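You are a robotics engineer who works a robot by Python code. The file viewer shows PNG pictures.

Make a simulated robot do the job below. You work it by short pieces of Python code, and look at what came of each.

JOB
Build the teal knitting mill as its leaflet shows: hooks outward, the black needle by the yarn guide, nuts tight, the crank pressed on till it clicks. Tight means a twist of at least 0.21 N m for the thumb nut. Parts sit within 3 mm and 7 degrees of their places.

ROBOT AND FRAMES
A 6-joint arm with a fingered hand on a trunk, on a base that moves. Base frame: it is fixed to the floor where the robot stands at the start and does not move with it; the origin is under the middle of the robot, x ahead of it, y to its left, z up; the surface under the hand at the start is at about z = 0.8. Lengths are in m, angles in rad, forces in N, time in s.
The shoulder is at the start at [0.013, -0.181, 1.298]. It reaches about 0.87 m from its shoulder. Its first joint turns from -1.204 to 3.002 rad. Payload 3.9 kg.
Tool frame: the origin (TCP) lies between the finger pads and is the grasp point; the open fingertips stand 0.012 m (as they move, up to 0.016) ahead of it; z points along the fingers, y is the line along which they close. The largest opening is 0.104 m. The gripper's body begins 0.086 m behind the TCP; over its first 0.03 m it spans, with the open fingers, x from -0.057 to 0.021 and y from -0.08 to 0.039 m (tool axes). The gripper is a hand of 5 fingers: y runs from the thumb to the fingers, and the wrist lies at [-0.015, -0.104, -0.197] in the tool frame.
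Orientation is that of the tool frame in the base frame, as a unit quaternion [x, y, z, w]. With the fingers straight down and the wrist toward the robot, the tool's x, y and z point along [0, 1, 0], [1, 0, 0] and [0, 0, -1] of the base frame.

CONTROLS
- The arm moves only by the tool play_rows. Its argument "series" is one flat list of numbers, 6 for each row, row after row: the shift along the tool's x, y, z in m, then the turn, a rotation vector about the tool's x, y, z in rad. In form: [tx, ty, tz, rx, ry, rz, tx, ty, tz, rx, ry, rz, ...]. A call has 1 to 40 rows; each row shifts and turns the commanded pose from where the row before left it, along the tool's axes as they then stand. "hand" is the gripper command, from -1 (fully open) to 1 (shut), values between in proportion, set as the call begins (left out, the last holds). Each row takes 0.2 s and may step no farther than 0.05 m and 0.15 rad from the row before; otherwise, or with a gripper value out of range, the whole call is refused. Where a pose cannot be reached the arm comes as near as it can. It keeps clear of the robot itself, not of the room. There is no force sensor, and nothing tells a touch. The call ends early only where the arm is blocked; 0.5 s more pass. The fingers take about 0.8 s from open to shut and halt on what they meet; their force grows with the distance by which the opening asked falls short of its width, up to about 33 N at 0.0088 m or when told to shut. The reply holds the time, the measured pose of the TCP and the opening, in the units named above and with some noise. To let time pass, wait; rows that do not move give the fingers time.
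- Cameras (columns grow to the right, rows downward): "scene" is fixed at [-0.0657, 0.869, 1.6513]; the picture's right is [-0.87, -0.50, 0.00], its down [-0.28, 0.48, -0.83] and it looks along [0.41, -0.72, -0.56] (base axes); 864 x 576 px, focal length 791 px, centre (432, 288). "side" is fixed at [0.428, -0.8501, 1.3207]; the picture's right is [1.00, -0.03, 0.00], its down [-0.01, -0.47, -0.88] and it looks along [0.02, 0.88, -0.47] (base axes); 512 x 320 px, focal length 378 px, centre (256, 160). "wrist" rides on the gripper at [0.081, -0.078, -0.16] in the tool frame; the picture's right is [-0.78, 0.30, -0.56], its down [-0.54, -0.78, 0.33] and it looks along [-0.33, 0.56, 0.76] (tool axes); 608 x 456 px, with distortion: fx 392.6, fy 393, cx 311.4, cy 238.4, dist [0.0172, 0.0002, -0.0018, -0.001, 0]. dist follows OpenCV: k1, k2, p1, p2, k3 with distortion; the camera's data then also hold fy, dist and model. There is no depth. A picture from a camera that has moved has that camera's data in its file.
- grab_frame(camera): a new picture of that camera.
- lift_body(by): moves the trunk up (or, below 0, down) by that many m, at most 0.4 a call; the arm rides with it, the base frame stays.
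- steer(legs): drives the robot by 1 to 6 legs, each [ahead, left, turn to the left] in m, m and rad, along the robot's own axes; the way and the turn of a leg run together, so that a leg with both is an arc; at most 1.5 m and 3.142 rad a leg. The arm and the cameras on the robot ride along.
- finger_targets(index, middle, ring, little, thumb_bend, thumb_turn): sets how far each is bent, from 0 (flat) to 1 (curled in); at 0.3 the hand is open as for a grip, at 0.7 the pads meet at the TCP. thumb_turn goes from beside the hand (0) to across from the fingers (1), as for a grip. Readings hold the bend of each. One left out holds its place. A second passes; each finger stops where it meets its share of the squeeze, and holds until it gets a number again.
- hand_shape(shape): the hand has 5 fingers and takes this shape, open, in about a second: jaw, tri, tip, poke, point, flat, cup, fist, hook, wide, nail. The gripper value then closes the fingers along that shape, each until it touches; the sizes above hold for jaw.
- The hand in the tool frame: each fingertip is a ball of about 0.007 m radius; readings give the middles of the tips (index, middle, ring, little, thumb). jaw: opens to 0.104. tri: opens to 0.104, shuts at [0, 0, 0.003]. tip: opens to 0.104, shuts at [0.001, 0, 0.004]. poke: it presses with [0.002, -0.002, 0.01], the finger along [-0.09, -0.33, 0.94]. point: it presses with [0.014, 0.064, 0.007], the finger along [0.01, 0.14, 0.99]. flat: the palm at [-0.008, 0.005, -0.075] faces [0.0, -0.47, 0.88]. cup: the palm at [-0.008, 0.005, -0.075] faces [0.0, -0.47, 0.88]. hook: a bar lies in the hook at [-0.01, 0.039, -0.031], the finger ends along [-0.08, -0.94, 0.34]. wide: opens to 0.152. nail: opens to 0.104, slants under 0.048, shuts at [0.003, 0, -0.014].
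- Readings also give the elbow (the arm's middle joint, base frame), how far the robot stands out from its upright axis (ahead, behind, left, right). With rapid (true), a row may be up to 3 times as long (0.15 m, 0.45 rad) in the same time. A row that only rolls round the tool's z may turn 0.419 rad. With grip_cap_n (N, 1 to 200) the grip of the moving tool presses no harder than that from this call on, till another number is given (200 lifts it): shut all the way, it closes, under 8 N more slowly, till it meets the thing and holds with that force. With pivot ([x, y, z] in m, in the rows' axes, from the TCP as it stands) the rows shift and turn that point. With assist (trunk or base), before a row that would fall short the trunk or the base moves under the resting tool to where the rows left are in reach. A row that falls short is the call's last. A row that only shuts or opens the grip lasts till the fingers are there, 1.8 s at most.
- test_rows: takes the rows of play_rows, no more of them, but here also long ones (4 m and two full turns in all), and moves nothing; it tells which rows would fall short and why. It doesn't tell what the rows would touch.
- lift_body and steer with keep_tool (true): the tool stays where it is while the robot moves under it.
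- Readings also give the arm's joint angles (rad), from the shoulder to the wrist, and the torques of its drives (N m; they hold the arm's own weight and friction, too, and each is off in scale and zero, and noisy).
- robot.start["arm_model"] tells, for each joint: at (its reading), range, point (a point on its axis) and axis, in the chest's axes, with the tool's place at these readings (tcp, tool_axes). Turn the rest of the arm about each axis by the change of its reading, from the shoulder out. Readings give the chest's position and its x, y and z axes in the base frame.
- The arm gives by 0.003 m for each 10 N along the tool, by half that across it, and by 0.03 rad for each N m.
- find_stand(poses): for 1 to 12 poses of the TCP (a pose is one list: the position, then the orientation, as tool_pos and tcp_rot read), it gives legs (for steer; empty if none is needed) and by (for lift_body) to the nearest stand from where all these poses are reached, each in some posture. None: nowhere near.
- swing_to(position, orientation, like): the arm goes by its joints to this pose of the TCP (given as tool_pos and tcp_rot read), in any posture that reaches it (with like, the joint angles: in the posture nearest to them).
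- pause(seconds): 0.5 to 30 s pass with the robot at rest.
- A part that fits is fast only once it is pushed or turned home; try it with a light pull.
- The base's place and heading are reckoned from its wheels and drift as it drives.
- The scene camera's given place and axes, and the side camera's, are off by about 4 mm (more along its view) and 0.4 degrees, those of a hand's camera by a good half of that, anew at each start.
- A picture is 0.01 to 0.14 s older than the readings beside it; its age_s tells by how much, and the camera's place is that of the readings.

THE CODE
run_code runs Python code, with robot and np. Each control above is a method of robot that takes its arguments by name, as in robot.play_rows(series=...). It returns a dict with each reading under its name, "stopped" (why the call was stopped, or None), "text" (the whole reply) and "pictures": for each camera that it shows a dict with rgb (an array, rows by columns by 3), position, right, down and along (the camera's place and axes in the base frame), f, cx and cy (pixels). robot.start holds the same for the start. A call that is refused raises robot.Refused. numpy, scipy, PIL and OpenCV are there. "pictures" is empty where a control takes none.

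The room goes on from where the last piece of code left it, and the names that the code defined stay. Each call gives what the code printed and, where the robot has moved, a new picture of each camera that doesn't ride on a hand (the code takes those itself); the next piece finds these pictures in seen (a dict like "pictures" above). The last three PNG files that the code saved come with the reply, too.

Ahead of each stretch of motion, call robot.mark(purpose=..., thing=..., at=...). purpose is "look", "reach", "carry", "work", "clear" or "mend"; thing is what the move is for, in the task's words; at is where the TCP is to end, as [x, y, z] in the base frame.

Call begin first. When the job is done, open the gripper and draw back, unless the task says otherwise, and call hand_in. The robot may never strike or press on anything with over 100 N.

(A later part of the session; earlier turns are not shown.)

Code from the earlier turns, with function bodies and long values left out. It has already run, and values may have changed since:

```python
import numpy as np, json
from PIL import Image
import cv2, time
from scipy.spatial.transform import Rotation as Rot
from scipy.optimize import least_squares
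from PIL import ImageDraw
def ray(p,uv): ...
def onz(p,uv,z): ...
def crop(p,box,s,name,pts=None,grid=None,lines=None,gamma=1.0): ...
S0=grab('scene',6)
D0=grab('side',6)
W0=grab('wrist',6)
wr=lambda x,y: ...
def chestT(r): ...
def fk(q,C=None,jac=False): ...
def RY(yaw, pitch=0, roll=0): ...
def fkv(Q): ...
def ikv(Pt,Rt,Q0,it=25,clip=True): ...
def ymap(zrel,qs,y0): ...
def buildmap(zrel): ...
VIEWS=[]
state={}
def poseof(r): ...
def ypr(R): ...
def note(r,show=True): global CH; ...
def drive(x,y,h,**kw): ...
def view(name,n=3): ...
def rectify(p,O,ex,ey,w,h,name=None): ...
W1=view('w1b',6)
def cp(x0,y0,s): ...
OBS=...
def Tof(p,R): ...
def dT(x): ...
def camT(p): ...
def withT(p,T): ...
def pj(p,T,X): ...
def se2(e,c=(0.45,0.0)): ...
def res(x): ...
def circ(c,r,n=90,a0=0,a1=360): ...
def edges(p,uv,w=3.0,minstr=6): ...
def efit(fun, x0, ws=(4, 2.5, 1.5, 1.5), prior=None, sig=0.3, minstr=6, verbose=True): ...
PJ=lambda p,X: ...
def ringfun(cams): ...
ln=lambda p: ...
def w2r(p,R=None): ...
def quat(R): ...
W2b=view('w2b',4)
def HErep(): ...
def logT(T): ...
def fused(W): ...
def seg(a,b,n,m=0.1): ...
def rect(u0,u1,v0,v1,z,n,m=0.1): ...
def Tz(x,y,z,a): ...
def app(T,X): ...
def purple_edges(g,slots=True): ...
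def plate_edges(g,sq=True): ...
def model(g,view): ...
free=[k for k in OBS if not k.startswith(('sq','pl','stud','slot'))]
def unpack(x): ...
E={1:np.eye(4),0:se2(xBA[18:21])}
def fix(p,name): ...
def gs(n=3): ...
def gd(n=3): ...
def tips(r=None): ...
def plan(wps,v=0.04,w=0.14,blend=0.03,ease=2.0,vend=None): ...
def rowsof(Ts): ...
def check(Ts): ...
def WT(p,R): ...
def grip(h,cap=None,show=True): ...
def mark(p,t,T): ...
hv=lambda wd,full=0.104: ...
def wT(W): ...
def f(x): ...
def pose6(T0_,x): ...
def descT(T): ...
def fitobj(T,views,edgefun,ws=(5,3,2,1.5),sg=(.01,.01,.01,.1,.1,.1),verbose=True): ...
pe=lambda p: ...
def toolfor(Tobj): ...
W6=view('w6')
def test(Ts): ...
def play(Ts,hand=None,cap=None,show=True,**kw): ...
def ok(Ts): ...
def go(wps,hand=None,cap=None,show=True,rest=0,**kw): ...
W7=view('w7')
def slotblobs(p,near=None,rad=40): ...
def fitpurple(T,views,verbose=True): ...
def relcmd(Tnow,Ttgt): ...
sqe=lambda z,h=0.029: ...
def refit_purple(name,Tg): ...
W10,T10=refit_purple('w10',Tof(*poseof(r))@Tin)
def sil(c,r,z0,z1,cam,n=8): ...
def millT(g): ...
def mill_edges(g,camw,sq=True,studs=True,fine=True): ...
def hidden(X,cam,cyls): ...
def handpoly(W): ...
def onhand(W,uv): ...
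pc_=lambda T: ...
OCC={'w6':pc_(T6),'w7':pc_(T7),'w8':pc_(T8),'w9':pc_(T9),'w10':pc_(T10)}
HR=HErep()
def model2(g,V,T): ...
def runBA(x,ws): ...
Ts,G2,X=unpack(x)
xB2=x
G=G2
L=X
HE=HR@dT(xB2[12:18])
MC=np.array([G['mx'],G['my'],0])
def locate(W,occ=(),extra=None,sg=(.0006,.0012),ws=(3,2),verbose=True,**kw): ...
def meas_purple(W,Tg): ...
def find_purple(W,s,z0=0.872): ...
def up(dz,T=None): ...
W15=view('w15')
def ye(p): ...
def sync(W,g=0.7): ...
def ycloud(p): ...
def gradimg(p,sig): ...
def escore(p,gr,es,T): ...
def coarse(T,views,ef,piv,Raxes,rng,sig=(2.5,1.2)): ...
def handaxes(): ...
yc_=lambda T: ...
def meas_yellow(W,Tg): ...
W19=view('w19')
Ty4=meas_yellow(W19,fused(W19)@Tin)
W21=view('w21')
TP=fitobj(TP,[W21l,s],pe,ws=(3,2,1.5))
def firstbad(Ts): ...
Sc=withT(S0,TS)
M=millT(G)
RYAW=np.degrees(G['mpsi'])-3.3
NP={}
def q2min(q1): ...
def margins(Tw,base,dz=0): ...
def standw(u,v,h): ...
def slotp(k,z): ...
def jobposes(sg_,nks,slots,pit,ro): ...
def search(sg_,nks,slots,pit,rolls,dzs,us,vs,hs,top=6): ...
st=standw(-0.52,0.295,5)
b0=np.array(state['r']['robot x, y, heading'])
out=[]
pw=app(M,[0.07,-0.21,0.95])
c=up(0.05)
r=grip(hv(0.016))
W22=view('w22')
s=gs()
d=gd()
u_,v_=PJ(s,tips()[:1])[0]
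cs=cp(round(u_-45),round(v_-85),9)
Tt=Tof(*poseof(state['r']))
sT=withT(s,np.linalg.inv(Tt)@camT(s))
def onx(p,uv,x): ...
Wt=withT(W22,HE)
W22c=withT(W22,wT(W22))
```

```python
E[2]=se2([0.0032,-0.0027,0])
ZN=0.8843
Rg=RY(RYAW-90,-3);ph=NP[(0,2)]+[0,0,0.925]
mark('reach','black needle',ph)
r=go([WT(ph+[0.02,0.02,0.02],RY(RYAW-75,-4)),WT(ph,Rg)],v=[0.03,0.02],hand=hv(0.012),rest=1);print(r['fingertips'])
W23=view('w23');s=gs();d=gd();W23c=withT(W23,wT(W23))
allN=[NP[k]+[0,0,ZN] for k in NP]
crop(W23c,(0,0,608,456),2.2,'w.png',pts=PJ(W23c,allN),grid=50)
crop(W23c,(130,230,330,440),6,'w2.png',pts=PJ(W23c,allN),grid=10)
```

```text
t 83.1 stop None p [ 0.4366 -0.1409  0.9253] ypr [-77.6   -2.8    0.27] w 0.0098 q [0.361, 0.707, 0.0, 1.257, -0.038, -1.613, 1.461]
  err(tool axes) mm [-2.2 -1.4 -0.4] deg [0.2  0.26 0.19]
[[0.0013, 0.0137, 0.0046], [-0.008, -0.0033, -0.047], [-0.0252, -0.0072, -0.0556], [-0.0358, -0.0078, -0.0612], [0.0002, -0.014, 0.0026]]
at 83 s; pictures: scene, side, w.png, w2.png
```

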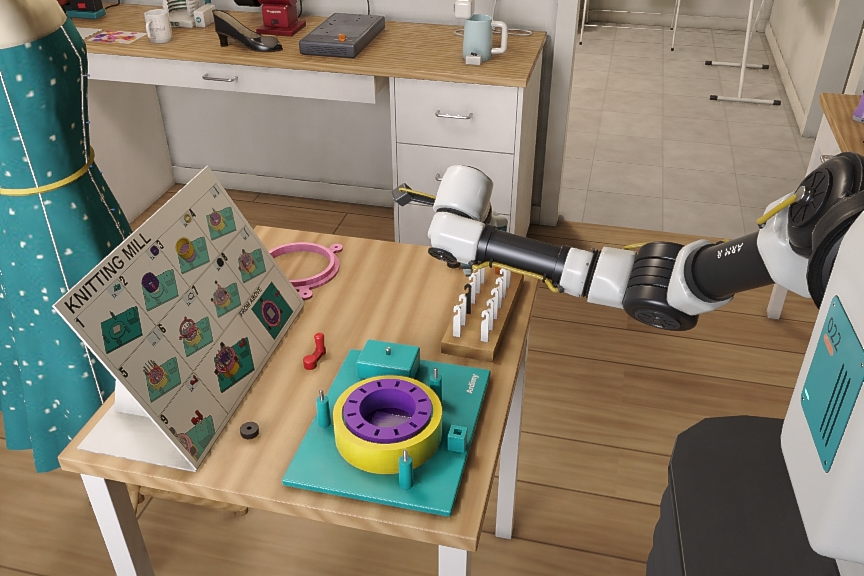

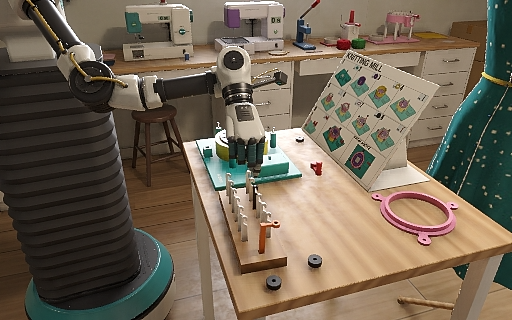

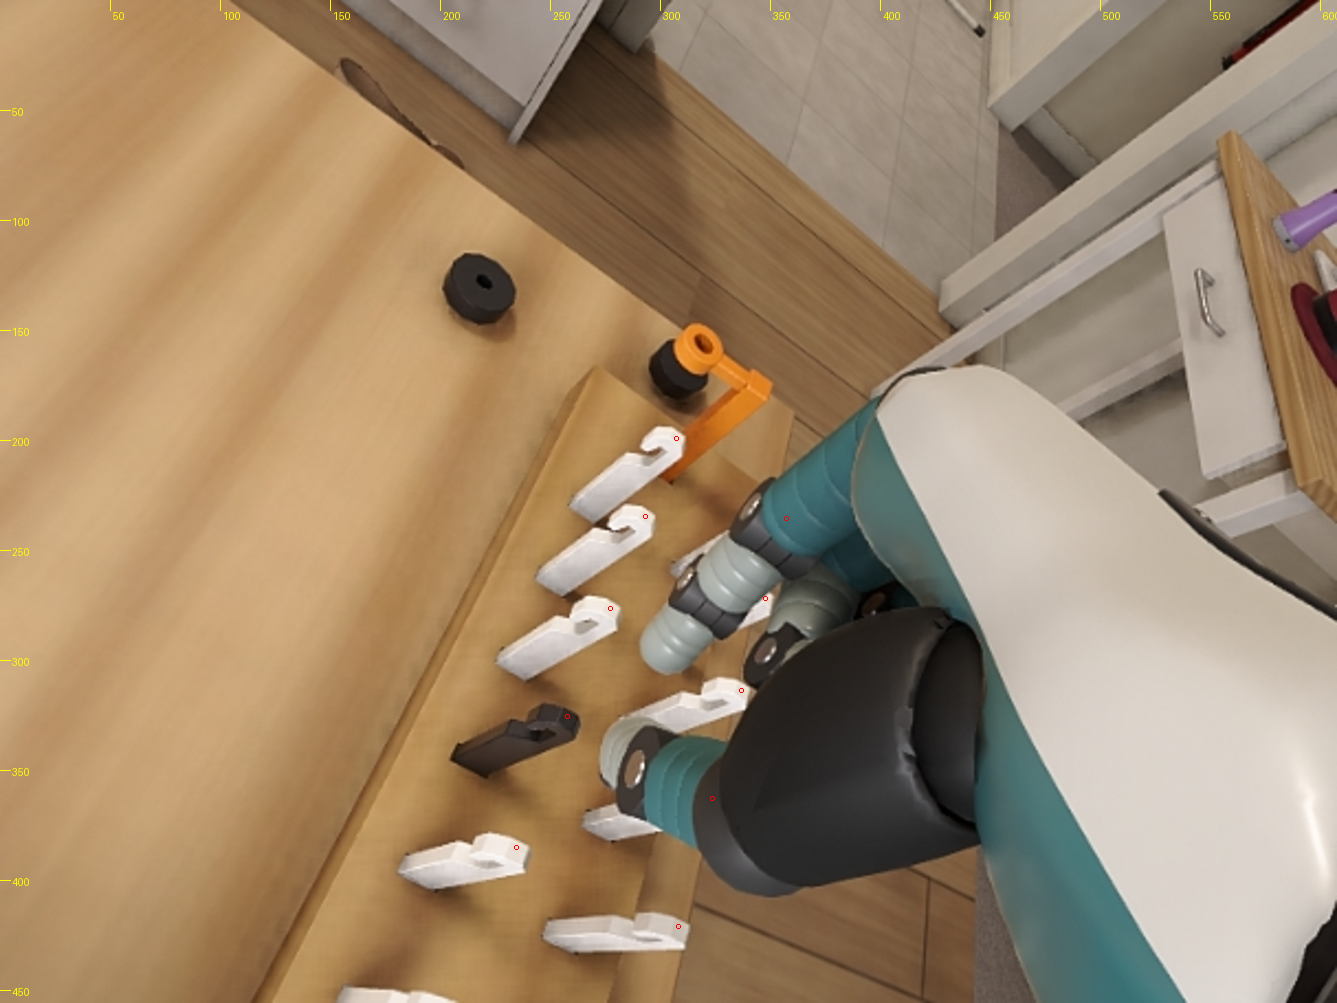

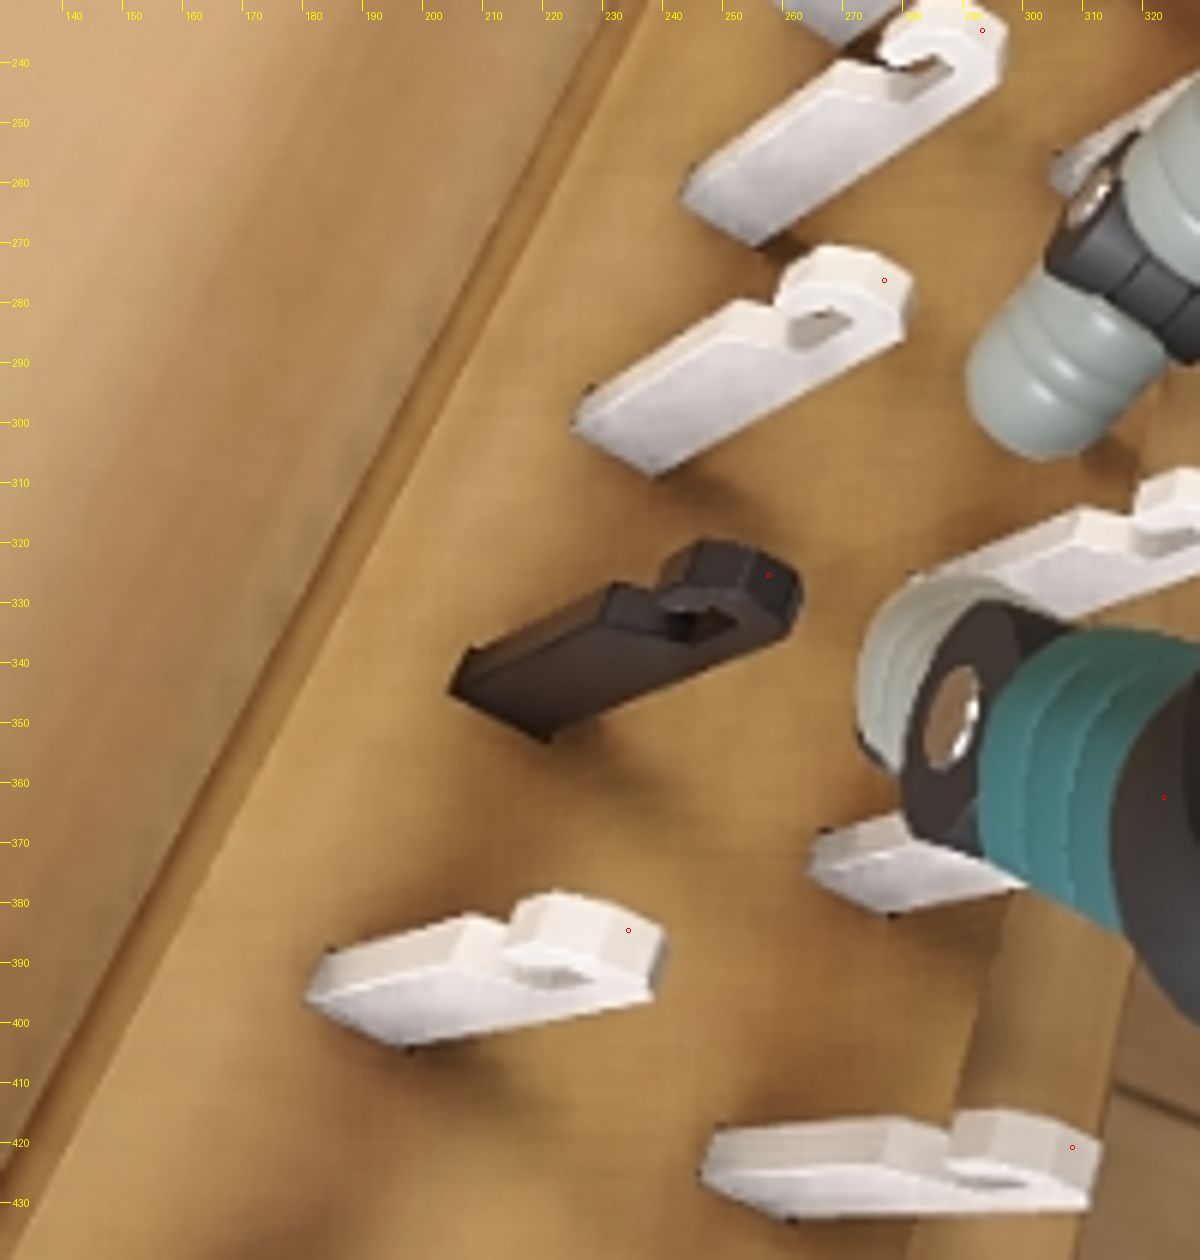

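```python
def needleT(k): return Tz(NP[k][0],NP[k][1],ZN,np.radians(RYAW))
ims=[]
for p,k in((W23c,(0,4)),(W23c,(0,3)),(W23c,(0,2)),(W23c,(0,1)),(Sc,(0,0)),(Sc,(1,0))):
    T=needleT(k);O=app(T,[-0.010,0.0025,0.004]);im=rectify(p,O,T[:3,0]*0.020,-T[:3,2]*0.070,240,840)
    im=Image.fromarray(im);dr=ImageDraw.Draw(im)
    for z in range(0,66,5):dr.line([(0,(z+4)*12),(14,(z+4)*12)],fill=(255,255,0));dr.text((16,(z+4)*12-5),str(z),fill=(255,255,0))
    for x_ in(-6,-3,0,3,6):dr.line([((x_+10)*12,0),((x_+10)*12,25)],fill=(255,0,0));dr.line([((x_+10)*12,815),((x_+10)*12,840)],fill=(255,0,0))
    ims.append(np.array(im))
Image.fromarray(np.hstack(ims)).save('n.png')
```

```text
at 83 s; pictures: n.png
```

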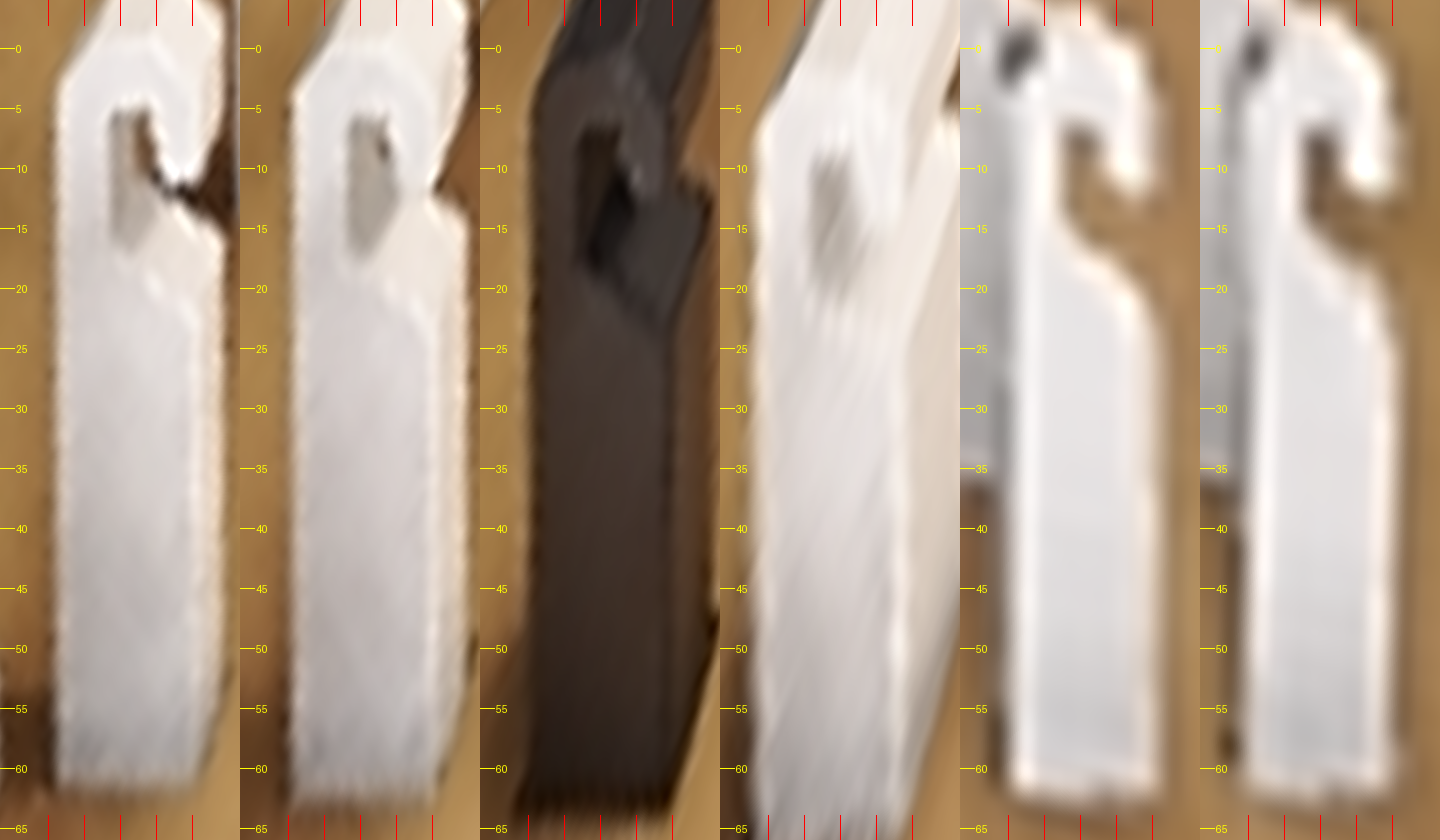

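```python
ND=dict(w=0.0059,t=0.0025,Lz=0.080)
def needle_edges(T,cam,nd=ND,zmin=None,top=True,bottom=False,crease=True,zmax=None):
    c=app(np.linalg.inv(T),cam);w,t=nd['w'],nd['t'];zb=-nd['Lz'] if zmin is None else zmin;o=[];wt=[]
    sx=1 if c[0]>0 else -1;sy=1 if c[1]>0 else -1;seex=abs(c[0])>w;seey=abs(c[1])>t
    for x in(-1,1):
        for y in(-1,1):
            vis=(seex and x==sx)+(seey and y==sy)
            if vis==0 or (vis==2 and not crease):continue
            z1=-0.023 if x>0 else -0.005
            if zmax is not None:z1=min(z1,zmax)
            o.append(seg((x*w,y*t,zb),(x*w,y*t,z1),int((z1-zb)/0.0018),0.04));wt.append(1 if vis==1 else 0.6)
    if top:
        pr=[(-w,-0.004),(-0.0025,0),(0.002,0),(w,-0.005)]
        for (x0,z0),(x1,z1) in zip(pr[:-1],pr[1:]):
            n=np.array([-(z1-z0),x1-x0]);face=n@(c[[0,2]]-[x0,z0])>0
            o.append(seg((x0,-sy*t if face else sy*t,z0),(x1,-sy*t if face else sy*t,z1),4,0.25));wt.append(1)
    if bottom:
        o.append(seg((-w,sy*t,zb),(w,sy*t,zb),8,0.2));wt.append(1.5)
        if seex:o.append(seg((sx*w,-t,zb),(sx*w,t,zb),4,0.3));wt.append(1.5)
    return o,np.concatenate([np.full(len(e),k) for e,k in zip(o,wt)])
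def fitgen(fun,x0,prior,ws=(3,2,1.5),minstr=5,mask=None,verbose=True,sig=0.3):
    """fun(x)-> list of (img, list of uv arrays, weights)"""
    x=np.array(x0,float)
    for w in ws:
        M_=[]
        for p,uvs,wt in fun(x):
            m=[edges(p,u,w if p['name'][0]=='w' else max(1.2,w*0.5),minstr) for u in uvs];e,n,k=[np.concatenate([a[i] for a in m]) for i in range(3)]
            if mask is not None:k=k&mask(p,e)
            M_.append((e,n,k&(wt>0)))
        def rs(x):
            o=[np.array(prior(x))]
            for (p,uvs,wt),(e,n,k) in zip(fun(x),M_):
                r=((np.concatenate(uvs)-e)*n).sum(1)[k]/sig;o.append(np.sign(r)*np.sqrt(np.log1p(r*r))*wt[k]*0.6)
            return np.concatenate(o)
        s_=least_squares(rs,x,x_scale=0.001,max_nfev=15);x=s_.x
    st_=[(p['name'],int(k.sum()),round(float(np.median(np.abs(((np.concatenate(uvs)-e)*n).sum(1)[k]))),2) if k.any() else None) for (p,uvs,wt),(e,n,k) in zip(fun(x),M_)]
    if verbose:print('  fit',st_)
    state['fitstat']=st_;state['cov']=np.linalg.pinv(s_.jac.T@s_.jac)
    return x
def nmask(p,e): return ~onhand2(p,e) if p['name'][0]=='w' else np.ones(len(e),bool)
def onhand2(W,uv):
    if 'hm2' not in W:
        f=np.array(W['r']['fingertips']);q=pj(W,HE,f);m=np.zeros((456,608),np.uint8)
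        cv2.fillPoly(m,[np.int32([(385,200),(400,165),(450,158),(608,262),(608,460),(440,460),(440,385),(350,412),(312,390),(322,340),(336,300),(370,250)])],1)
        cv2.line(m,tuple(np.int32(q[0])),(395,205),1,36);cv2.line(m,tuple(np.int32(q[4]+(-1,1))),(330,362),1,42);W['hm2']=m
    u=np.clip(np.round(uv).astype(int),0,[607,455]);return W['hm2'][u[:,1],u[:,0]]>0
ks=[(0,1),(0,2),(0,3),(0,4),(0,5),(1,1)]
T00={k:needleT(k) for k in ks}
def fun(x):
    nd=dict(w=x[0],t=x[1],Lz=0.08);uv=[];wt=[]
    for i,k in enumerate(ks):
        T=pose6(T00[k],np.r_[x[3+2*i:5+2*i],x[2],0,0,0]);e,w_=needle_edges(T00[k],W23c['position'],nd,zmin=-0.060);uv+=[PJ(W23c,app(T,a_)) for a_ in e];wt.append(w_)
    return [(W23c,uv,np.concatenate(wt))]
x=fitgen(fun,np.r_[0.0059,0.0025,np.zeros(1+2*len(ks))],lambda x:x[2:]/0.002,ws=(4,3,2,1.5),mask=nmask);print((x[:3]*1000).round(2),(x[3:].reshape(-1,2)@Tz(0,0,0,np.radians(RYAW))[:2,:2]*1000).round(2))
crop(W23c,(150,180,340,440),5,'w2.png',lines=fun(x)[0][1])
```

```text
fit [('w23', 442, 0.07)]
[ 5.85  2.38 -0.17] [[ 0.08  0.91]
 [ 0.16  0.4 ]
 [ 0.24  0.06]
 [ 0.33 -0.36]
 [ 0.39 -0.75]
 [-0.01  0.77]]
at 83 s; pictures: w2.png
```

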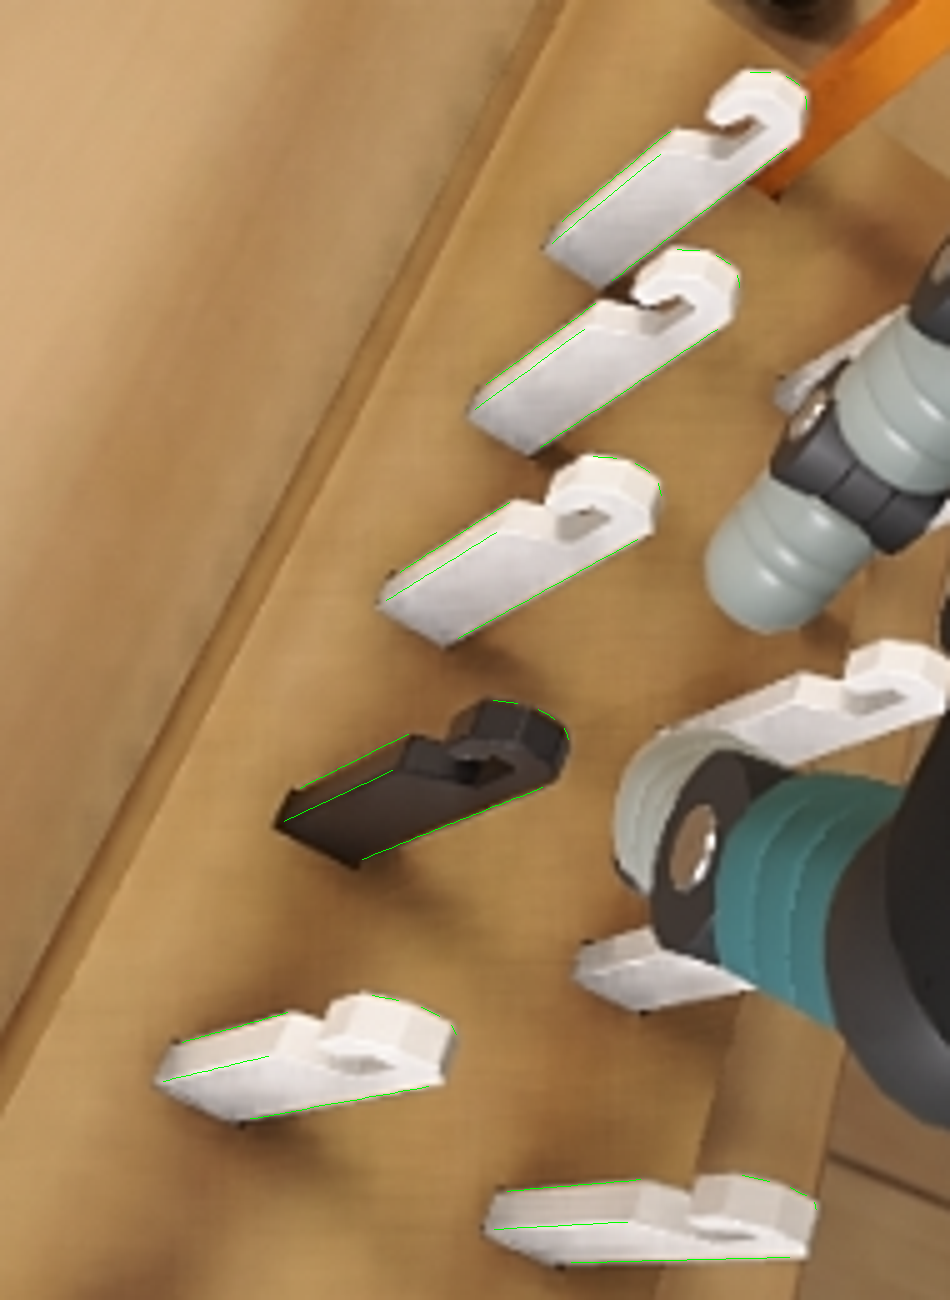

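```python
Rk=Tz(0,0,0,np.radians(RYAW))[:3,:3]
for (row,k) in NP: NP[(row,k)]=NP[(row,k)]+Rk@[0.00016+0.00008*(k-2),0.00045-0.000415*(k-2),0]
ND=dict(w=0.00585,t=0.0024,Lz=0.080)
PINCH=np.array([0.0005,0,0.0035])
def graspT(k,sg_,depth=0.0078,pit=-3,ro=0):
    R=RY(RYAW+sg_,pit,ro);return Tof(NP[k]+[0,0,ZN-depth]-R@PINCH,R)
def tocmd(Tw,W):
    Tm=W['Tt'] if 'Tt' in W else E[W['stand']]@fused(W)
    return relcmd(Tm,Tw)
sync(W23,1.0)
Tg=graspT((0,2),-90);c=tocmd(Tg,W23);mark('reach','black needle',c)
r=go([up(0.02,c),c],v=[0.015,0.01],ease=1.5,rest=1);print(r['fingertips'])
def fit_needle(T,views,prior_sg=(.002,.002,.001,.01,.01,.02),ws=(4,3,2,1.5),extra=None,**kw):
    ES=[needle_edges(T,p['position'],**kw) for p in views]
    f=lambda x:[(p,[PJ(p,app(pose6(T,x),e)) for e in es],wt) for p,(es,wt) in zip(views,ES)]
    pr=(lambda x:x/np.array(prior_sg)) if extra is None else (lambda x:np.r_[x/np.array(prior_sg),extra(pose6(T,x))])
    x=fitgen(f,np.zeros(6),pr,ws=ws,mask=nmask);return pose6(T,x)
def nlines(p,T,**kw): return [PJ(p,app(T,e)) for e in needle_edges(T,p['position'],**kw)[0]]
W24=view('w24');W24c=withT(W24,wT(W24));Tn=fit_needle(needleT((0,2)),[W24c],zmin=-0.06,prior_sg=(.002,.002,.0004,.003,.003,.01))
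print(descT(Tn),'tips in needle frame mm',(app(np.linalg.inv(Tn),tips()[[0,4]])*1000).round(1))
crop(W24c,(200,240,360,400),7,'w.png',lines=nlines(W24c,Tn,zmin=-0.06),pts=PJ(W24c,tips()[[0,4]]))
```

```text
t 84.7 stop None p [ 0.4411 -0.1417  0.8794] ypr [-77.6   -2.8    0.27] w 0.0098 q [0.379, 0.646, 0.0, 1.112, -0.099, -1.482, 1.482]
  err(tool axes) mm [2.3 0.9 0.6] deg [0.2  0.26 0.19]
[[0.0013, 0.0137, 0.0046], [-0.008, -0.0033, -0.047], [-0.0252, -0.0072, -0.0556], [-0.0358, -0.0078, -0.0612], [0.0002, -0.014, 0.0026]]
  fit [('w24', 53, 0.33)]
[ 0.4424 -0.1448  0.8842] yaw 12.71  zaxis tilt(x,y) deg [0.   0.03] tips in needle frame mm [[  3.2 -14.   -8.7]
 [  2.2  13.8  -8.1]]
at 85 s; pictures: scene, side, w.png
```

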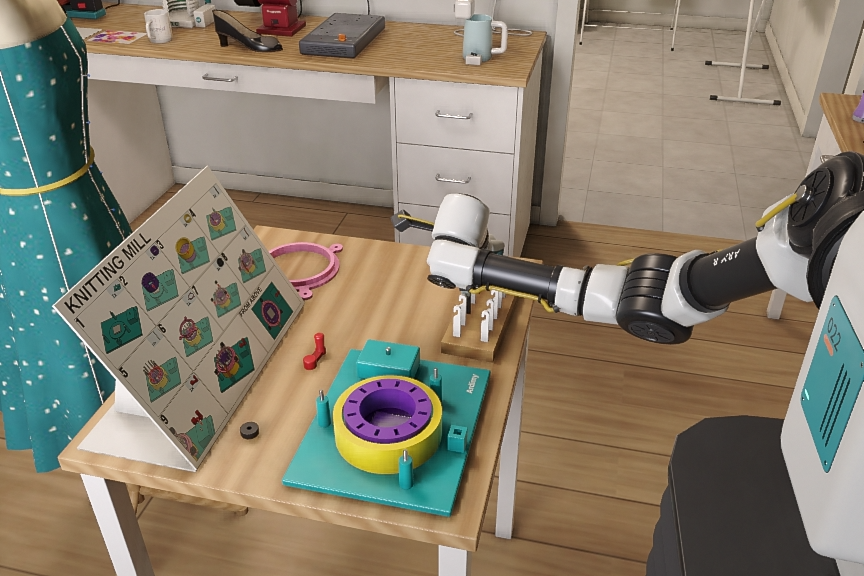

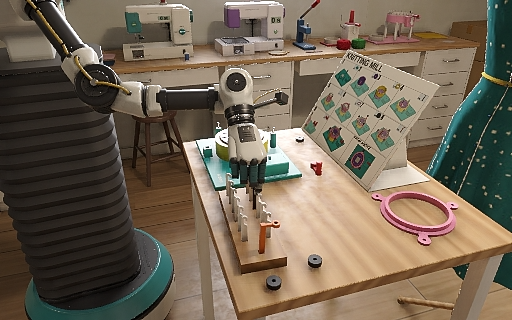

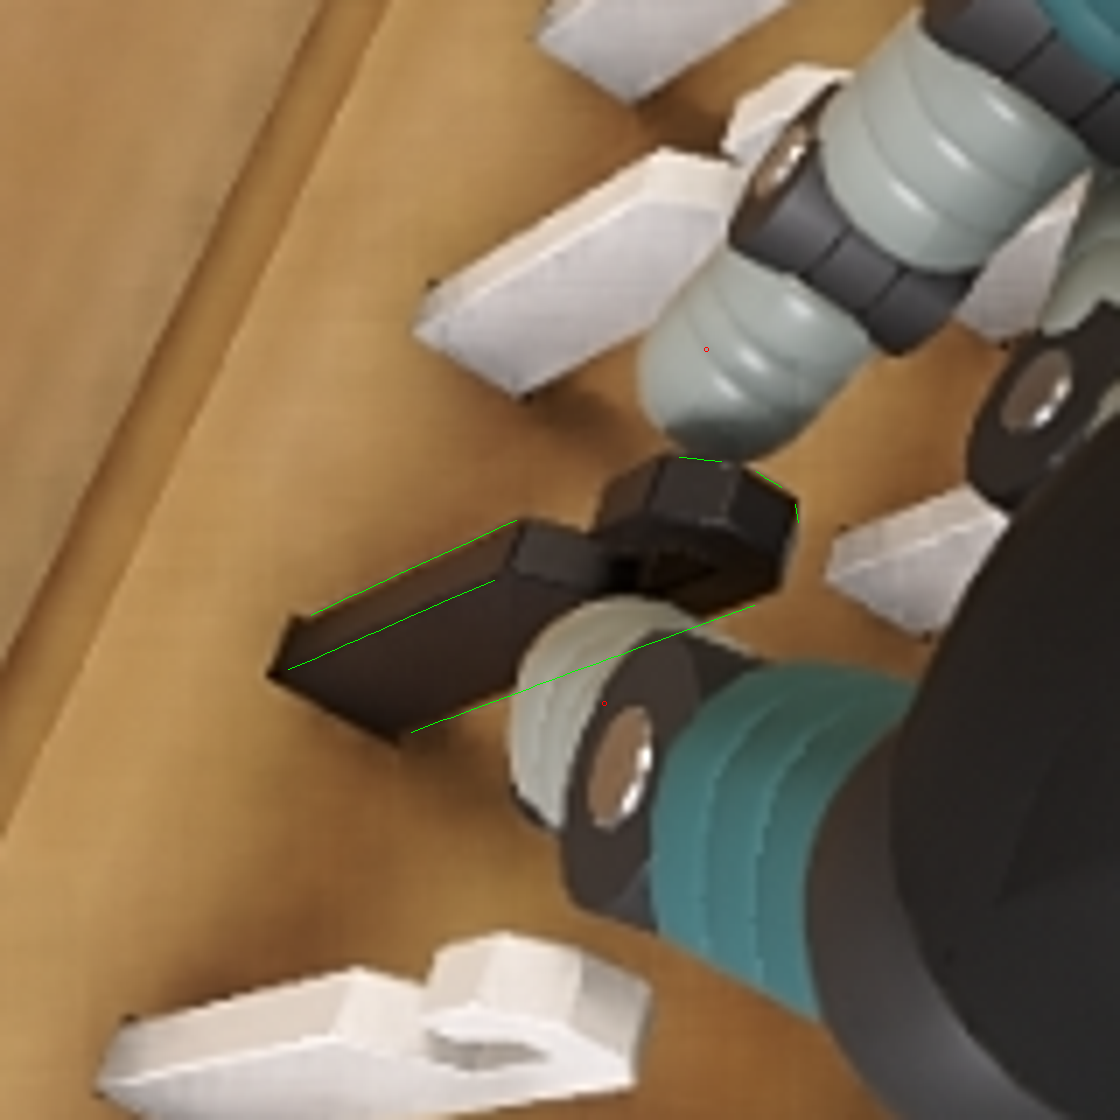

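```python
KEY='fingertips at the last pose, as now bent (base frame)'
def readcmd(n=6):
    f=np.array(state['r']['fingertips']);rs=np.random.RandomState(1);A=[];B=[]
    for i in range(n):
        for sh in([rs.rand(3)*0.001] if i>=3 else [np.eye(3)[i]*0.8+rs.rand(3)*0.001,-np.eye(3)[i]*0.8+rs.rand(3)*0.001]):
            t=robot.test_rows(series=[float(v) for v in sh]+[0,0,0]);A.append(f+sh);B.append(t[KEY])
    A=np.concatenate(A);B=np.concatenate(B);R=Rot.align_vectors(B-B.mean(0),A-A.mean(0))[0].as_matrix();T=Tof(B.mean(0)-R@A.mean(0),R)
    return T,np.abs(app(T,A)-B).std()
t0=time.time();Tc,sd_=readcmd();print(time.time()-t0,sd_)
print('my cmd vs true',(logT(np.linalg.inv(Tc)@state['cmd'])*1000).round(1))
print('measured vs true',(logT(np.linalg.inv(Tc)@Tof(*poseof(state['r'])))*1000).round(1),'fused',(logT(np.linalg.inv(Tc)@fused(W24))*1000).round(1))
```

```text
4.553872585296631 0.00028907363934053515
my cmd vs true [-2.1 -1.5 -0.   2.8  0.2  2.2]
measured vs true [ 0.2 -0.6  0.6  6.4  4.8  5.5] fused [-1.9 -0.7  0.2  5.1  3.6  5. ]
at 85 s; pictures: scene, side
```

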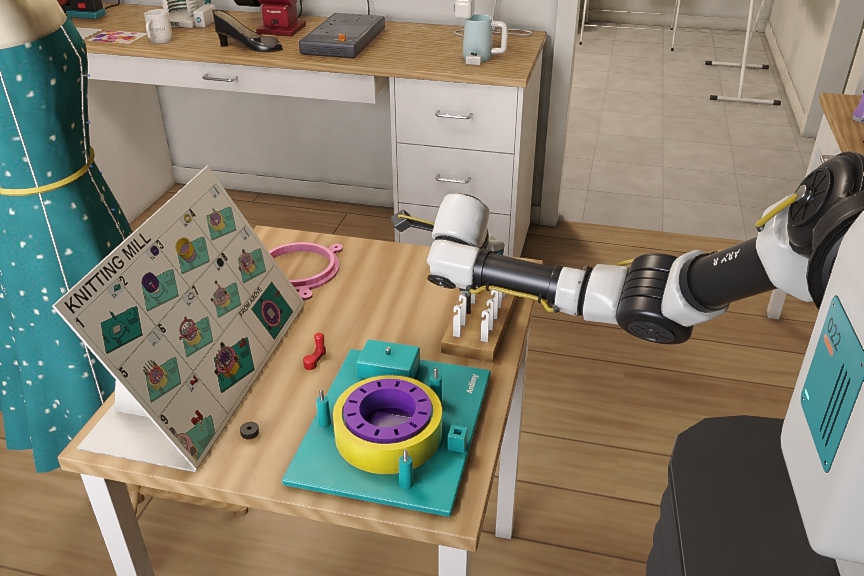

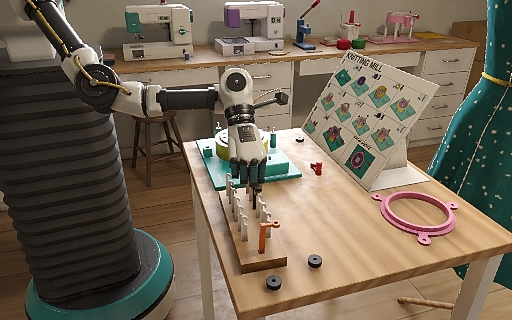

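```python
for W in VIEWS:
    if 'Tt' in W or W['stand']==2:
        A=Tof(*poseof(W['r']));B=camT(W)@np.linalg.inv(HR);ref=np.linalg.inv(E[W['stand']])@W['Tt'] if 'Tt' in W else A
        Fk=fk(np.array(W['r']['joint angles']),chestT(W['r']))
        print(W['name'],'tool',(logT(np.linalg.inv(ref)@A)*1000).round(1),'cam',(logT(np.linalg.inv(ref)@B)*1000).round(1),'fk',(logT(np.linalg.inv(ref)@Fk)*1000).round(1))
print(NP[(0,2)],(app(np.linalg.inv(Tn),app(E[2]@fused(W24),np.array(r['fingertips'])[[0,4]]))*1000).round(1))
```

```text
w10 tool [-0.3 -0.5  0.1 -0.6  1.  -1.2] cam [-0.5  1.  -0.6  0.5 -0.1 -0.1] fk [-0.8  2.8 -1.3  4.4 -0.6  0.1]
w11 tool [-0.2 -0.3  0.3  0.1  1.3 -0.7] cam [-0.2  1.  -0.3 -0.  -1.5  0.6] fk [-0.6  3.3 -1.6  3.4 -2.2 -0.3]
wp3 tool [-0.3 -0.4  0.4  0.3  0.6  0.9] cam [-0.3  1.  -0.3 -0.2 -1.3  0.2] fk [-0.1  3.1 -1.2  3.7  0.6 -0.6]
w13 tool [-0.3 -0.5  0.3 -0.3  1.1  0.5] cam [-1.2  1.5 -1.   0.6 -1.5  0.6] fk [-0.4  2.9 -0.9  2.9  1.7 -0.2]
w14 tool [-0.7  0.2  0.7 -1.2  0.4  0.7] cam [-1.3  0.3 -1.7  1.2 -0.6 -0. ] fk [-0.8  3.4 -0.9  3.4  0.3 -0.4]
w15 tool [-0.1 -0.3 -0.9  0.6 -0.   0.4] cam [-1.5  1.5 -0.3 -1.6  0.   0.1] fk [-0.2  3.4 -0.3  2.9  3.  -0.6]
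w19 tool [-0.7  0.9  0.1 -1.3  0.6  1. ] cam [-0.9  1.1 -0.4  0.7 -0.6 -0. ] fk [ 0.5  3.  -0.3  2.8  0.2  2.2]
w20 tool [ 0.4  0.6 -0.5  0.7 -1.1  0.5] cam [-0.6 -0.2 -0.8 -1.4  2.  -0.2] fk [ 0.5  2.9 -0.2  3.3  1.7  0.2]
w21 tool [ 0.2 -0.1 -0.7 -1.2 -0.8 -0.5] cam [-0.1  0.2  0.5  1.7  1.2  0.2] fk [ 0.3  3.1 -1.1  3.6 -2.3  0.3]
w22 tool [0. 0. 0. 0. 0. 0.] cam [ 0.2 -2.3 -1.8 -3.4 -1.4  0.3] fk [ 3.5 -0.1 -3.1 -2.3 -1.3  0.3]
w23 tool [0. 0. 0. 0. 0. 0.] cam [-3.4 -1.   0.  -2.  -2.9 -1.2] fk [-1.  -2.5 -2.6 -3.9 -1.  -0.8]
w24 tool [0. 0. 0. 0. 0. 0.] cam [-4.8 -0.1 -1.  -2.8 -2.5 -1.3] fk [-1.2 -2.6 -3.3 -3.7 -0.3 -1.9]
[ 0.44235046 -0.14405769  0.        ] [[  1.  -13.9  -8.3]
 [  0.1  13.9  -7.7]]
at 85 s; pictures: none, as the robot has not moved
```

```python
seen_=set();VV=[]
for W in VIEWS:
    k=tuple(np.round(W['r']['tool_pos'],3))
    if k not in seen_:seen_.add(k);VV.append(W)
A=[Tof(*poseof(W['r'])) for W in VV];B=[camT(W) for W in VV]
for frame in('world','robot'):
    Rb=[np.eye(3) if frame=='world' else Tz(0,0,0,W['r']['robot x, y, heading'][2])[:3,:3] for W in VV]
    def rs(x):
        o=[]
        for a_,b_,R in zip(A,B,Rb):
            C=a_@HR@dT(x[:6]);C=pose6(C,np.r_[R@x[6:9],R@x[9:12]]);o.append(np.r_[b_[:3,3]-C[:3,3],cv2.Rodrigues(b_[:3,:3]@C[:3,:3].T)[0].ravel()])
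        return np.r_[np.ravel(o),x[6:]*0.1]
    s_=least_squares(rs,np.zeros(12),x_scale=0.001);e=s_.fun[:-6].reshape(-1,6)*1000
    print(frame,(s_.x*1000).round(1),'rms',e.std(0).round(2),(HR@dT(s_.x[:6]))[:3,3].round(4))
for W,ee,a_,b_ in zip(VV,e,A,B):print(W['name'],round(ypr(a_[:3,:3])[0]),ee.round(1),(logT(np.linalg.inv(a_)@b_@np.linalg.inv(HR))*1000).round(1))
```

```text
world [ 3.6 -0.5 -2.1  0.1  1.1  0.  -1.8  0.8 -3.4 -0.7  0.6  0.6] rms [0.83 0.84 0.88 1.35 1.62 1.29] [ 0.0799 -0.0777 -0.1617]
robot [ 3.6 -0.5 -1.9 -0.   1.2  0.2 -1.4  1.5 -3.3 -0.4  0.7  0.9] rms [0.87 0.8  0.88 1.36 1.63 1.29] [ 0.0798 -0.0776 -0.1615]
w0 0 [-1.6  1.  -1.8 -1.5  0.1 -1.2] [ 0.1 -2.7  1.2  0.2 -2.7  0.9]
w1b 30 [0.2 0.  0.1 1.5 0.7 1.6] [-0.3 -0.7 -0.3 -0.1  0.4 -2. ]
w2 63 [-0.7  0.2 -1.5 -0.9 -0.5 -1.9] [ 0.4 -0.4  1.2  0.8 -1.6  1.6]
w3 65 [-0.6  0.9 -0.9  2.1  1.3 -2. ] [ 1.1  0.7  0.6 -1.2  1.4  1.7]
w3c 65 [-0.5  1.  -0.7  0.1  1.8 -2.2] [1.  0.5 0.5 0.8 1.  1.9]
w4 52 [ 0.1 -0.   0.9  0.2  1.  -0. ] [-0.1 -0.7 -1.3  0.7  0.1 -0.2]
w5 52 [ 1.3 -0.7  0.6  0.5  0.6 -0.2] [-1.5 -0.6 -1.   0.2  0.  -0. ]
w6 30 [1.1 0.9 0.5 0.1 2.5 1. ] [-0.5 -0.5 -0.4  2.4  0.5 -0.7]
w7 124 [ 0.7 -1.8  0.5  0.3  0.4  2. ] [ 0.  -0.3 -0.9 -0.7  0.8 -2. ]
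w8 122 [ 0.7 -0.1  0.9  0.5  0.5  1.2] [-0.8  1.  -1.  -1.1  0.7 -1.1]
w9 126 [-0.2  0.8 -0.6  1.4 -1.3  1.4] [-0.6  2.   0.5 -0.9 -1.2 -2. ]
w10 127 [-0.7  0.1  0.7 -0.6 -1.6 -1.7] [-0.2  1.4 -0.7  1.1 -1.1  1.1]
w11 121 [-1.  -0.1  0.4  1.1 -2.2 -2.3] [-0.   1.3 -0.6 -0.1 -2.8  1.4]
w14 132 [ 0.7 -1.3  2.2 -1.1 -2.9  0.2] [-0.6  0.1 -2.4  2.4 -1.  -0.7]
w15 132 [ 0.1  0.8 -0.6  1.5  1.   0.1] [-1.4  1.8  0.6 -2.2  0.  -0.3]
w16 42 [-0.3 -1.2  0.1  1.5 -1.1  0.3] [-0.9 -2.1 -1.1 -1.7 -0.4 -0.6]
w17 42 [ 1.6 -0.1 -0.8 -1.4  0.1  0.1] [-1.6 -0.7  0.3  1.2 -1.7 -0.7]
w19 105 [-0.2  0.2  0.6 -1.5 -2.1  0.4] [-0.2  0.2 -0.5  2.  -1.2 -1.1]
w20 104 [ 1.5 -0.8 -0.2  1.5  2.9  1.8] [-1.  -0.8 -0.4 -2.1  3.1 -0.6]
w21 104 [-0.2  1.2 -0.4 -3.3  1.1  0.4] [-0.2  0.3  1.1  2.9  2.   0.7]
w22 20 [-1.5  0.4  0.6  0.9 -3.3 -0.7] [ 0.2 -2.3 -1.8 -3.4 -1.4  0.3]
w23 -78 [ 0.4  0.5 -0.8 -1.1  1.3  0.8] [-3.4 -1.   0.  -2.  -2.9 -1.2]
w24 -78 [-0.9 -0.5  0.2 -1.9  0.8  0.9] [-4.8 -0.1 -1.  -2.8 -2.5 -1.3]
at 85 s; pictures: none, as the robot has not moved
```

```python
Rb=[np.eye(3)]*len(VV);s_=least_squares(rs,np.zeros(12),x_scale=0.001);HR2=HR@dT(s_.x[:6]);DW=s_.x[6:]
def fused(W):
    A=Tof(*poseof(W['r']));B=pose6(camT(W),-DW)@np.linalg.inv(HR2);return A@dT(0.4*logT(np.linalg.inv(A)@B))
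for W in(W15,W19,W21):OCC[W['name']]=[(Tz(MC[0],MC[1],0.866,0),0.08,-0.06,0.002)]
OCC['w15']=pc_(TP);OCC['w19']=OCC['w19']+yc_(Ty4)
BV=[S0,D0,W0,W1,W2b,W6,W7,W10,W15,W19,W21,W22,W23,W24];wv=[W for W in BV if W['name'][0]=='w']
G.update(qx=TP[0,3],qy=TP[1,3],qz=TP[2,3],qph=np.arctan2(TP[1,0],TP[0,0]),nx=NP[(0,0)][0],ny=NP[(0,0)][1],nph=np.radians(RYAW),nz=ZN,nsp=0.034,nrow=0.048,nw=0.00585,nt=0.0024)
def rackT(g,k): 
    T=Tz(g['nx'],g['ny'],g['nz'],g['nph']);T[:3,3]=app(T,[-g['nrow']*k[0],-g['nsp']*k[1],0]);return T
NV={'w0':[k for k in NP if k!=(1,0)],'w23':[(0,1),(0,2),(0,3),(0,4),(0,5),(1,1)],'w24':[(0,1),(0,3),(0,4),(0,5)],'scene':[(0,0),(1,0)]}
OBS['shaft'].append((W22,wr(157,689)));OBS['hub'].append((W22,wr(347,440)));OBS['knob'].append((W22,wr(438,476)))
w22_=cp(0,0,2.2);OBS['nut2'].append((W23,w22_(484,282)));OBS['eye'].append((W23,w22_(703,345)))
def model3(g,V,cam):
    n=V['name'];e=[];w=np.zeros(0)
    if n not in('w23','w24'):
        fine=n[0]=='w';e,w=mill_edges(g,cam,fine=fine,sq=n not in('w15','w19','w21','w22'))
        e2=[]
        if n in('scene','side','w0','w1b','w2b'):e2=[app(Tz(g['px'],g['py'],g['pz'],g['pph']),x) for x in purple_edges(g,fine)]+[circ((g['yx'],g['yy'],g['pz']),r,72) for r in(g['yRo'],g['yRi'])]
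        if n in('w15','w21'):e2=[app(Tz(g['qx'],g['qy'],g['qz'],g['qph']),x) for x in purple_edges(g)]
        e=e+e2;w=np.r_[w,np.full(sum(map(len,e2)),1.001)]
    for k in NV.get(n,[]):
        T=rackT(g,k);es,wt=needle_edges(rackT(G,k),cam0[n],dict(w=g['nw'],t=g['nt'],Lz=.08),zmin=-0.06,crease=False);e=e+[app(T,x) for x in es];w=np.r_[w,wt*1.001]
    return e,w
gk=list(G);ng=len(gk);free=[k for k in free]
# layout: scene6 side6 he6 E0(3) E2(3) views(6 each) g pts
o_v=24;o_g=o_v+6*len(wv);o_p=o_g+ng
FU={W['name']:fused(W) for W in wv};HN=Tof([0.081,-0.078,-0.16],HR2[:3,:3])
def camof(x,V):
    if V['name']=='scene':return camT(S0)@dT(x[:6])
    if V['name']=='side':return camT(D0)@dT(x[6:12])
    i=[W['name'] for W in wv].index(V['name']);Es={0:se2(x[18:21]),1:np.eye(4),2:se2(x[21:24])}[V['stand']]
    return Es@FU[V['name']]@dT(x[o_v+6*i:o_v+6*i+6])@HN@dT(x[12:18])
def getX(x,g):
    X=dict(zip(free,x[o_p:].reshape(-1,3)))
    for i,k in enumerate(['studA','studB','studC']): X[k]=app(Tz(g['mx'],g['my'],0,g['mpsi']+i*2*np.pi/3),[g['sR'],0,g['zs']])
    return X
sgp=np.array([.004,.004,.008,.007,.007,.007]*2+[.002]*3+[.004]*3+[.003,.003,.006]*2+([.0005]*3+[.001]*3)*len(wv))
x=np.r_[xB2[:12],logT(np.linalg.inv(HN)@HE),xB2[18:21],0.0032,-0.0027,0,np.zeros(6*len(wv)),[G[k] for k in gk],np.ravel([L[k] for k in free])]
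cam0={V['name']:camof(x,V)[:3,3] for V in BV}
# start the per-view terms where the pictures put them
for i,W in enumerate(wv):
    Tc_=Ts[W['name']] if W['name'] in Ts else (W['Tt']@HE if 'Tt' in W else camT(W23c) if W is W23 else camT(W24c) if W is W24 else None)
    if Tc_ is not None:
        C=camof(x,W);x[o_v+6*i:o_v+6*i+6]=logT(HE@np.linalg.inv(C)@Tc_@np.linalg.inv(HE))
def blocks(x,Mm,only=None):
    g=dict(zip(gk,x[o_g:o_p]));X=getX(x,g);out=[]
    for j,V in enumerate(BV):
        if only is not None and j!=only:out.append(None);continue
        T=camof(x,V);e,n,k,wt=Mm[j];r=((pj(V,T,np.concatenate(model3(g,V,cam0[V['name']])[0])[k])-e[k])*n[k]).sum(1)/0.4
        pts=[(pj(V,T,X[kk])[0]-uv)/0.35 for kk in X for p,uv in OBS[kk] if p['name']==V['name']]
        out.append(np.concatenate([np.sign(r)*np.sqrt(np.log1p(r*r))*0.6*wt[k]]+pts))
    pr=[x[:len(sgp)]/sgp,(x[o_g:o_p]-np.array([G[k] for k in gk]))/0.01]
    for grp in(['nut1','nut2','nut3'],['pinkA','pinkB','pinkC']):z=np.array([X[k][2] for k in grp]);pr.append((z-z.mean())/0.0002)
    return out+[np.concatenate(pr)]
t0=time.time()
for w in(3,2,2):
    g=dict(zip(gk,x[o_g:o_p]));Mm=[]
    for V in BV:
        T=camof(x,V);es,wt=model3(g,V,cam0[V['name']]);Xa=np.concatenate(es);m=[edges(V,pj(V,T,e),w,5) for e in es];e,n,k=[np.concatenate([a_[i] for a_ in m]) for i in range(3)]
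        k&=(wt>0)&((Xa-T[:3,3])@T[:3,2]>0.05)
        if V['name'][0]=='w':k&=~onhand(V,e)
        if V['name'] in OCC:k&=~hidden(Xa,T[:3,3],OCC[V['name']])|(wt==1.001)
        Mm.append((e,n,k,wt))
    for it in range(3):
        b0=blocks(x,Mm);r0=np.concatenate(b0);J=np.zeros((len(r0),len(x)))
        for i in range(len(x)):
            xx=x.copy();xx[i]+=1e-6;only=0 if i<6 else 1 if i<12 else 2+(i-o_v)//6 if o_v<=i<o_g else None
            b=blocks(xx,Mm,only);J[:,i]=(np.concatenate([p_ if p_ is not None else q_ for p_,q_ in zip(b,b0)])-r0)/1e-6
        dx=-np.linalg.solve(J.T@J,J.T@r0)
        for st_ in(1,0.5,0.25):
            if (np.concatenate(blocks(x+st_*dx,Mm))**2).sum()<(r0**2).sum():x=x+st_*dx;break
    print(w,(np.concatenate(blocks(x,Mm))**2).sum()/2,time.time()-t0)
sdv=np.sqrt(np.diag(np.linalg.inv(J.T@J)));xB3=x
print((x[:24]*1000).round(1),(sdv[12:24]*1000).round(1));print((x[o_v:o_g]*1000).round(1).reshape(-1,6));G3=dict(zip(gk,x[o_g:o_p]));print({k:round(float(v),4) for k,v in G3.items()});print((HN@dT(x[12:18])).round(4))
```

```text
3 443.02919020970563 22.848347425460815
2 301.22131482226814 45.10228729248047
2 278.01450563975743 67.79145193099976
[-0.4  3.6  2.5 -3.9  2.6  9.1 -3.8  0.1 -1.   0.5  4.  -1.1  2.  -1.2
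  2.2  0.5  1.5 -3.1  0.4 -0.6 -4.2  3.  -2.8 -0.9] [0.8 0.5 0.7 1.  0.9 1.2 0.8 0.8 1.5 0.6 0.6 1.4]
[[-0.   0.   0.6  0.6 -0.5  0.1]
 [-0.4 -0.2 -0.7  0.  -0.5 -0.5]
 [ 0.1  0.1 -0.2 -0.6  0.4  0.2]
 [ 0.1  0.2  0.5  0.2 -0.3 -0.4]
 [-0.4  0.   0.  -0.   0.1 -0.5]
 [-0.   0.2 -0.1 -0.  -0.2  0.7]
 [ 0.3 -0.   0.4  0.3  0.4  0. ]
 [ 0.4 -0.5 -0.   0.2 -0.  -0.4]
 [-0.4  0.5 -0.   0.4  0.1  0.3]
 [ 0.1 -0.3 -0.3 -0.2  0.  -0.3]
 [ 0.2  0.5 -0.2 -0.7  0.2  0.5]
 [ 0.2 -0.4 -0.1 -0.   0.1 -0. ]]
{'mx': 0.41, 'my': 0.1684, 'mpsi': 0.2762, 'zp': 0.8149, 'pu': 0.119, 'pv0': -0.1778, 'pv1': 0.1188, 'sq': 0.0274, 'zsq': 0.8283, 'dr': 0.0636, 'zd': 0.8209, 'sR': 0.1001, 'zs': 0.8786, 'px': 0.5897, 'py': -0.0785, 'pz': 0.847, 'pph': 0.3627, 'Ro': 0.0629, 'Ri': 0.0404, 's0': 0.0457, 's1': 0.0583, 'sw': 0.0028, 'yx': 0.6525, 'yy': -0.2374, 'yRo': 0.0782, 'yRi': 0.0657, 'rp': 0.0093, 'zpo': 0.8618, 'rs': 0.0029, 'bu': -0.1029, 'hb': 0.0118, 'zb': 0.843, 'hh': 0.0055, 'hv': 0.0055, 'qx': 0.4105, 'qy': 0.168, 'qz': 0.8673, 'qph': 1.8484, 'nx': 0.4288, 'ny': -0.0784, 'nph': 0.2184, 'nz': 0.8856, 'nsp': 0.0341, 'nrow': 0.0482, 'nw': 0.0059, 'nt': 0.0023}
[[-0.7741 -0.5372 -0.335   0.0794]
 [ 0.2973 -0.7756  0.5568 -0.0753]
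 [-0.5589  0.3315  0.7601 -0.1599]
 [ 0.      0.      0.      1.    ]]
at 85 s; pictures: none, as the robot has not moved
```

```python
G=G3;x=xB3;HE=HN@dT(x[12:18]);TS=camof(x,S0);TD=camof(x,D0);E[0]=se2(x[18:21]);E[2]=se2(x[21:24]);L=getX(x,G)
M=millT(G);Mi=np.linalg.inv(M);MC=np.array([G['mx'],G['my'],0]);MYAW=np.degrees(G['mpsi']);RYAW=np.degrees(G['nph']);ZN=G['nz'];ZR=L['rack--'][2]
TP=Tz(G['qx'],G['qy'],G['qz'],G['qph']-np.pi/2);TY=Tz(G['mx']+0.0003,G['my']+0.0003,G['qz']-0.006,0)
for k in NP:NP[k]=rackT(G,k)[:3,3]*[1,1,0]
for W in VIEWS:W.pop('Tt',None)
for W in wv:W['Tt']=camof(x,W)@np.linalg.inv(HE)
def toolW(W): return W['Tt'] if 'Tt' in W else E[W['stand']]@fused(W)
def wT(W): return toolW(W)@HE
def tipsW(W): return app(toolW(W),W['r']['fingertips'])
state['cmd']=Tc
W24c=withT(W24,wT(W24));Tn=fit_needle(needleT((0,2)),[W24c],zmin=-0.06,prior_sg=(.001,.001,.0003,.003,.003,.01),ws=(2,1.5))
print(descT(Tn),descT(needleT((0,2))),'tips in needle frame mm',(app(np.linalg.inv(Tn),tipsW(W24)[[0,4]])*1000).round(1),ZR)
print('actual vs cmd',(logT(np.linalg.inv(E[2]@Tc)@toolW(W24))*1000).round(1))
crop(W24c,(200,240,360,400),7,'w.png',lines=nlines(W24c,Tn,zmin=-0.06),pts=PJ(W24c,tipsW(W24)[[0,4]]))
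```

```text
fit [('w24', 51, 0.28)]
[ 0.4433 -0.1448  0.8855] yaw 12.60  zaxis tilt(x,y) deg [0.02 0.01] [ 0.4436 -0.145   0.8856] yaw 12.51  zaxis tilt(x,y) deg [0. 0.] tips in needle frame mm [[  1.6 -13.6  -9.8]
 [  0.6  14.1  -9.2]] 0.8235912094122696
actual vs cmd [-0.1 -0.7  0.5  5.7  4.4  5.1]
at 85 s; pictures: w.png
```

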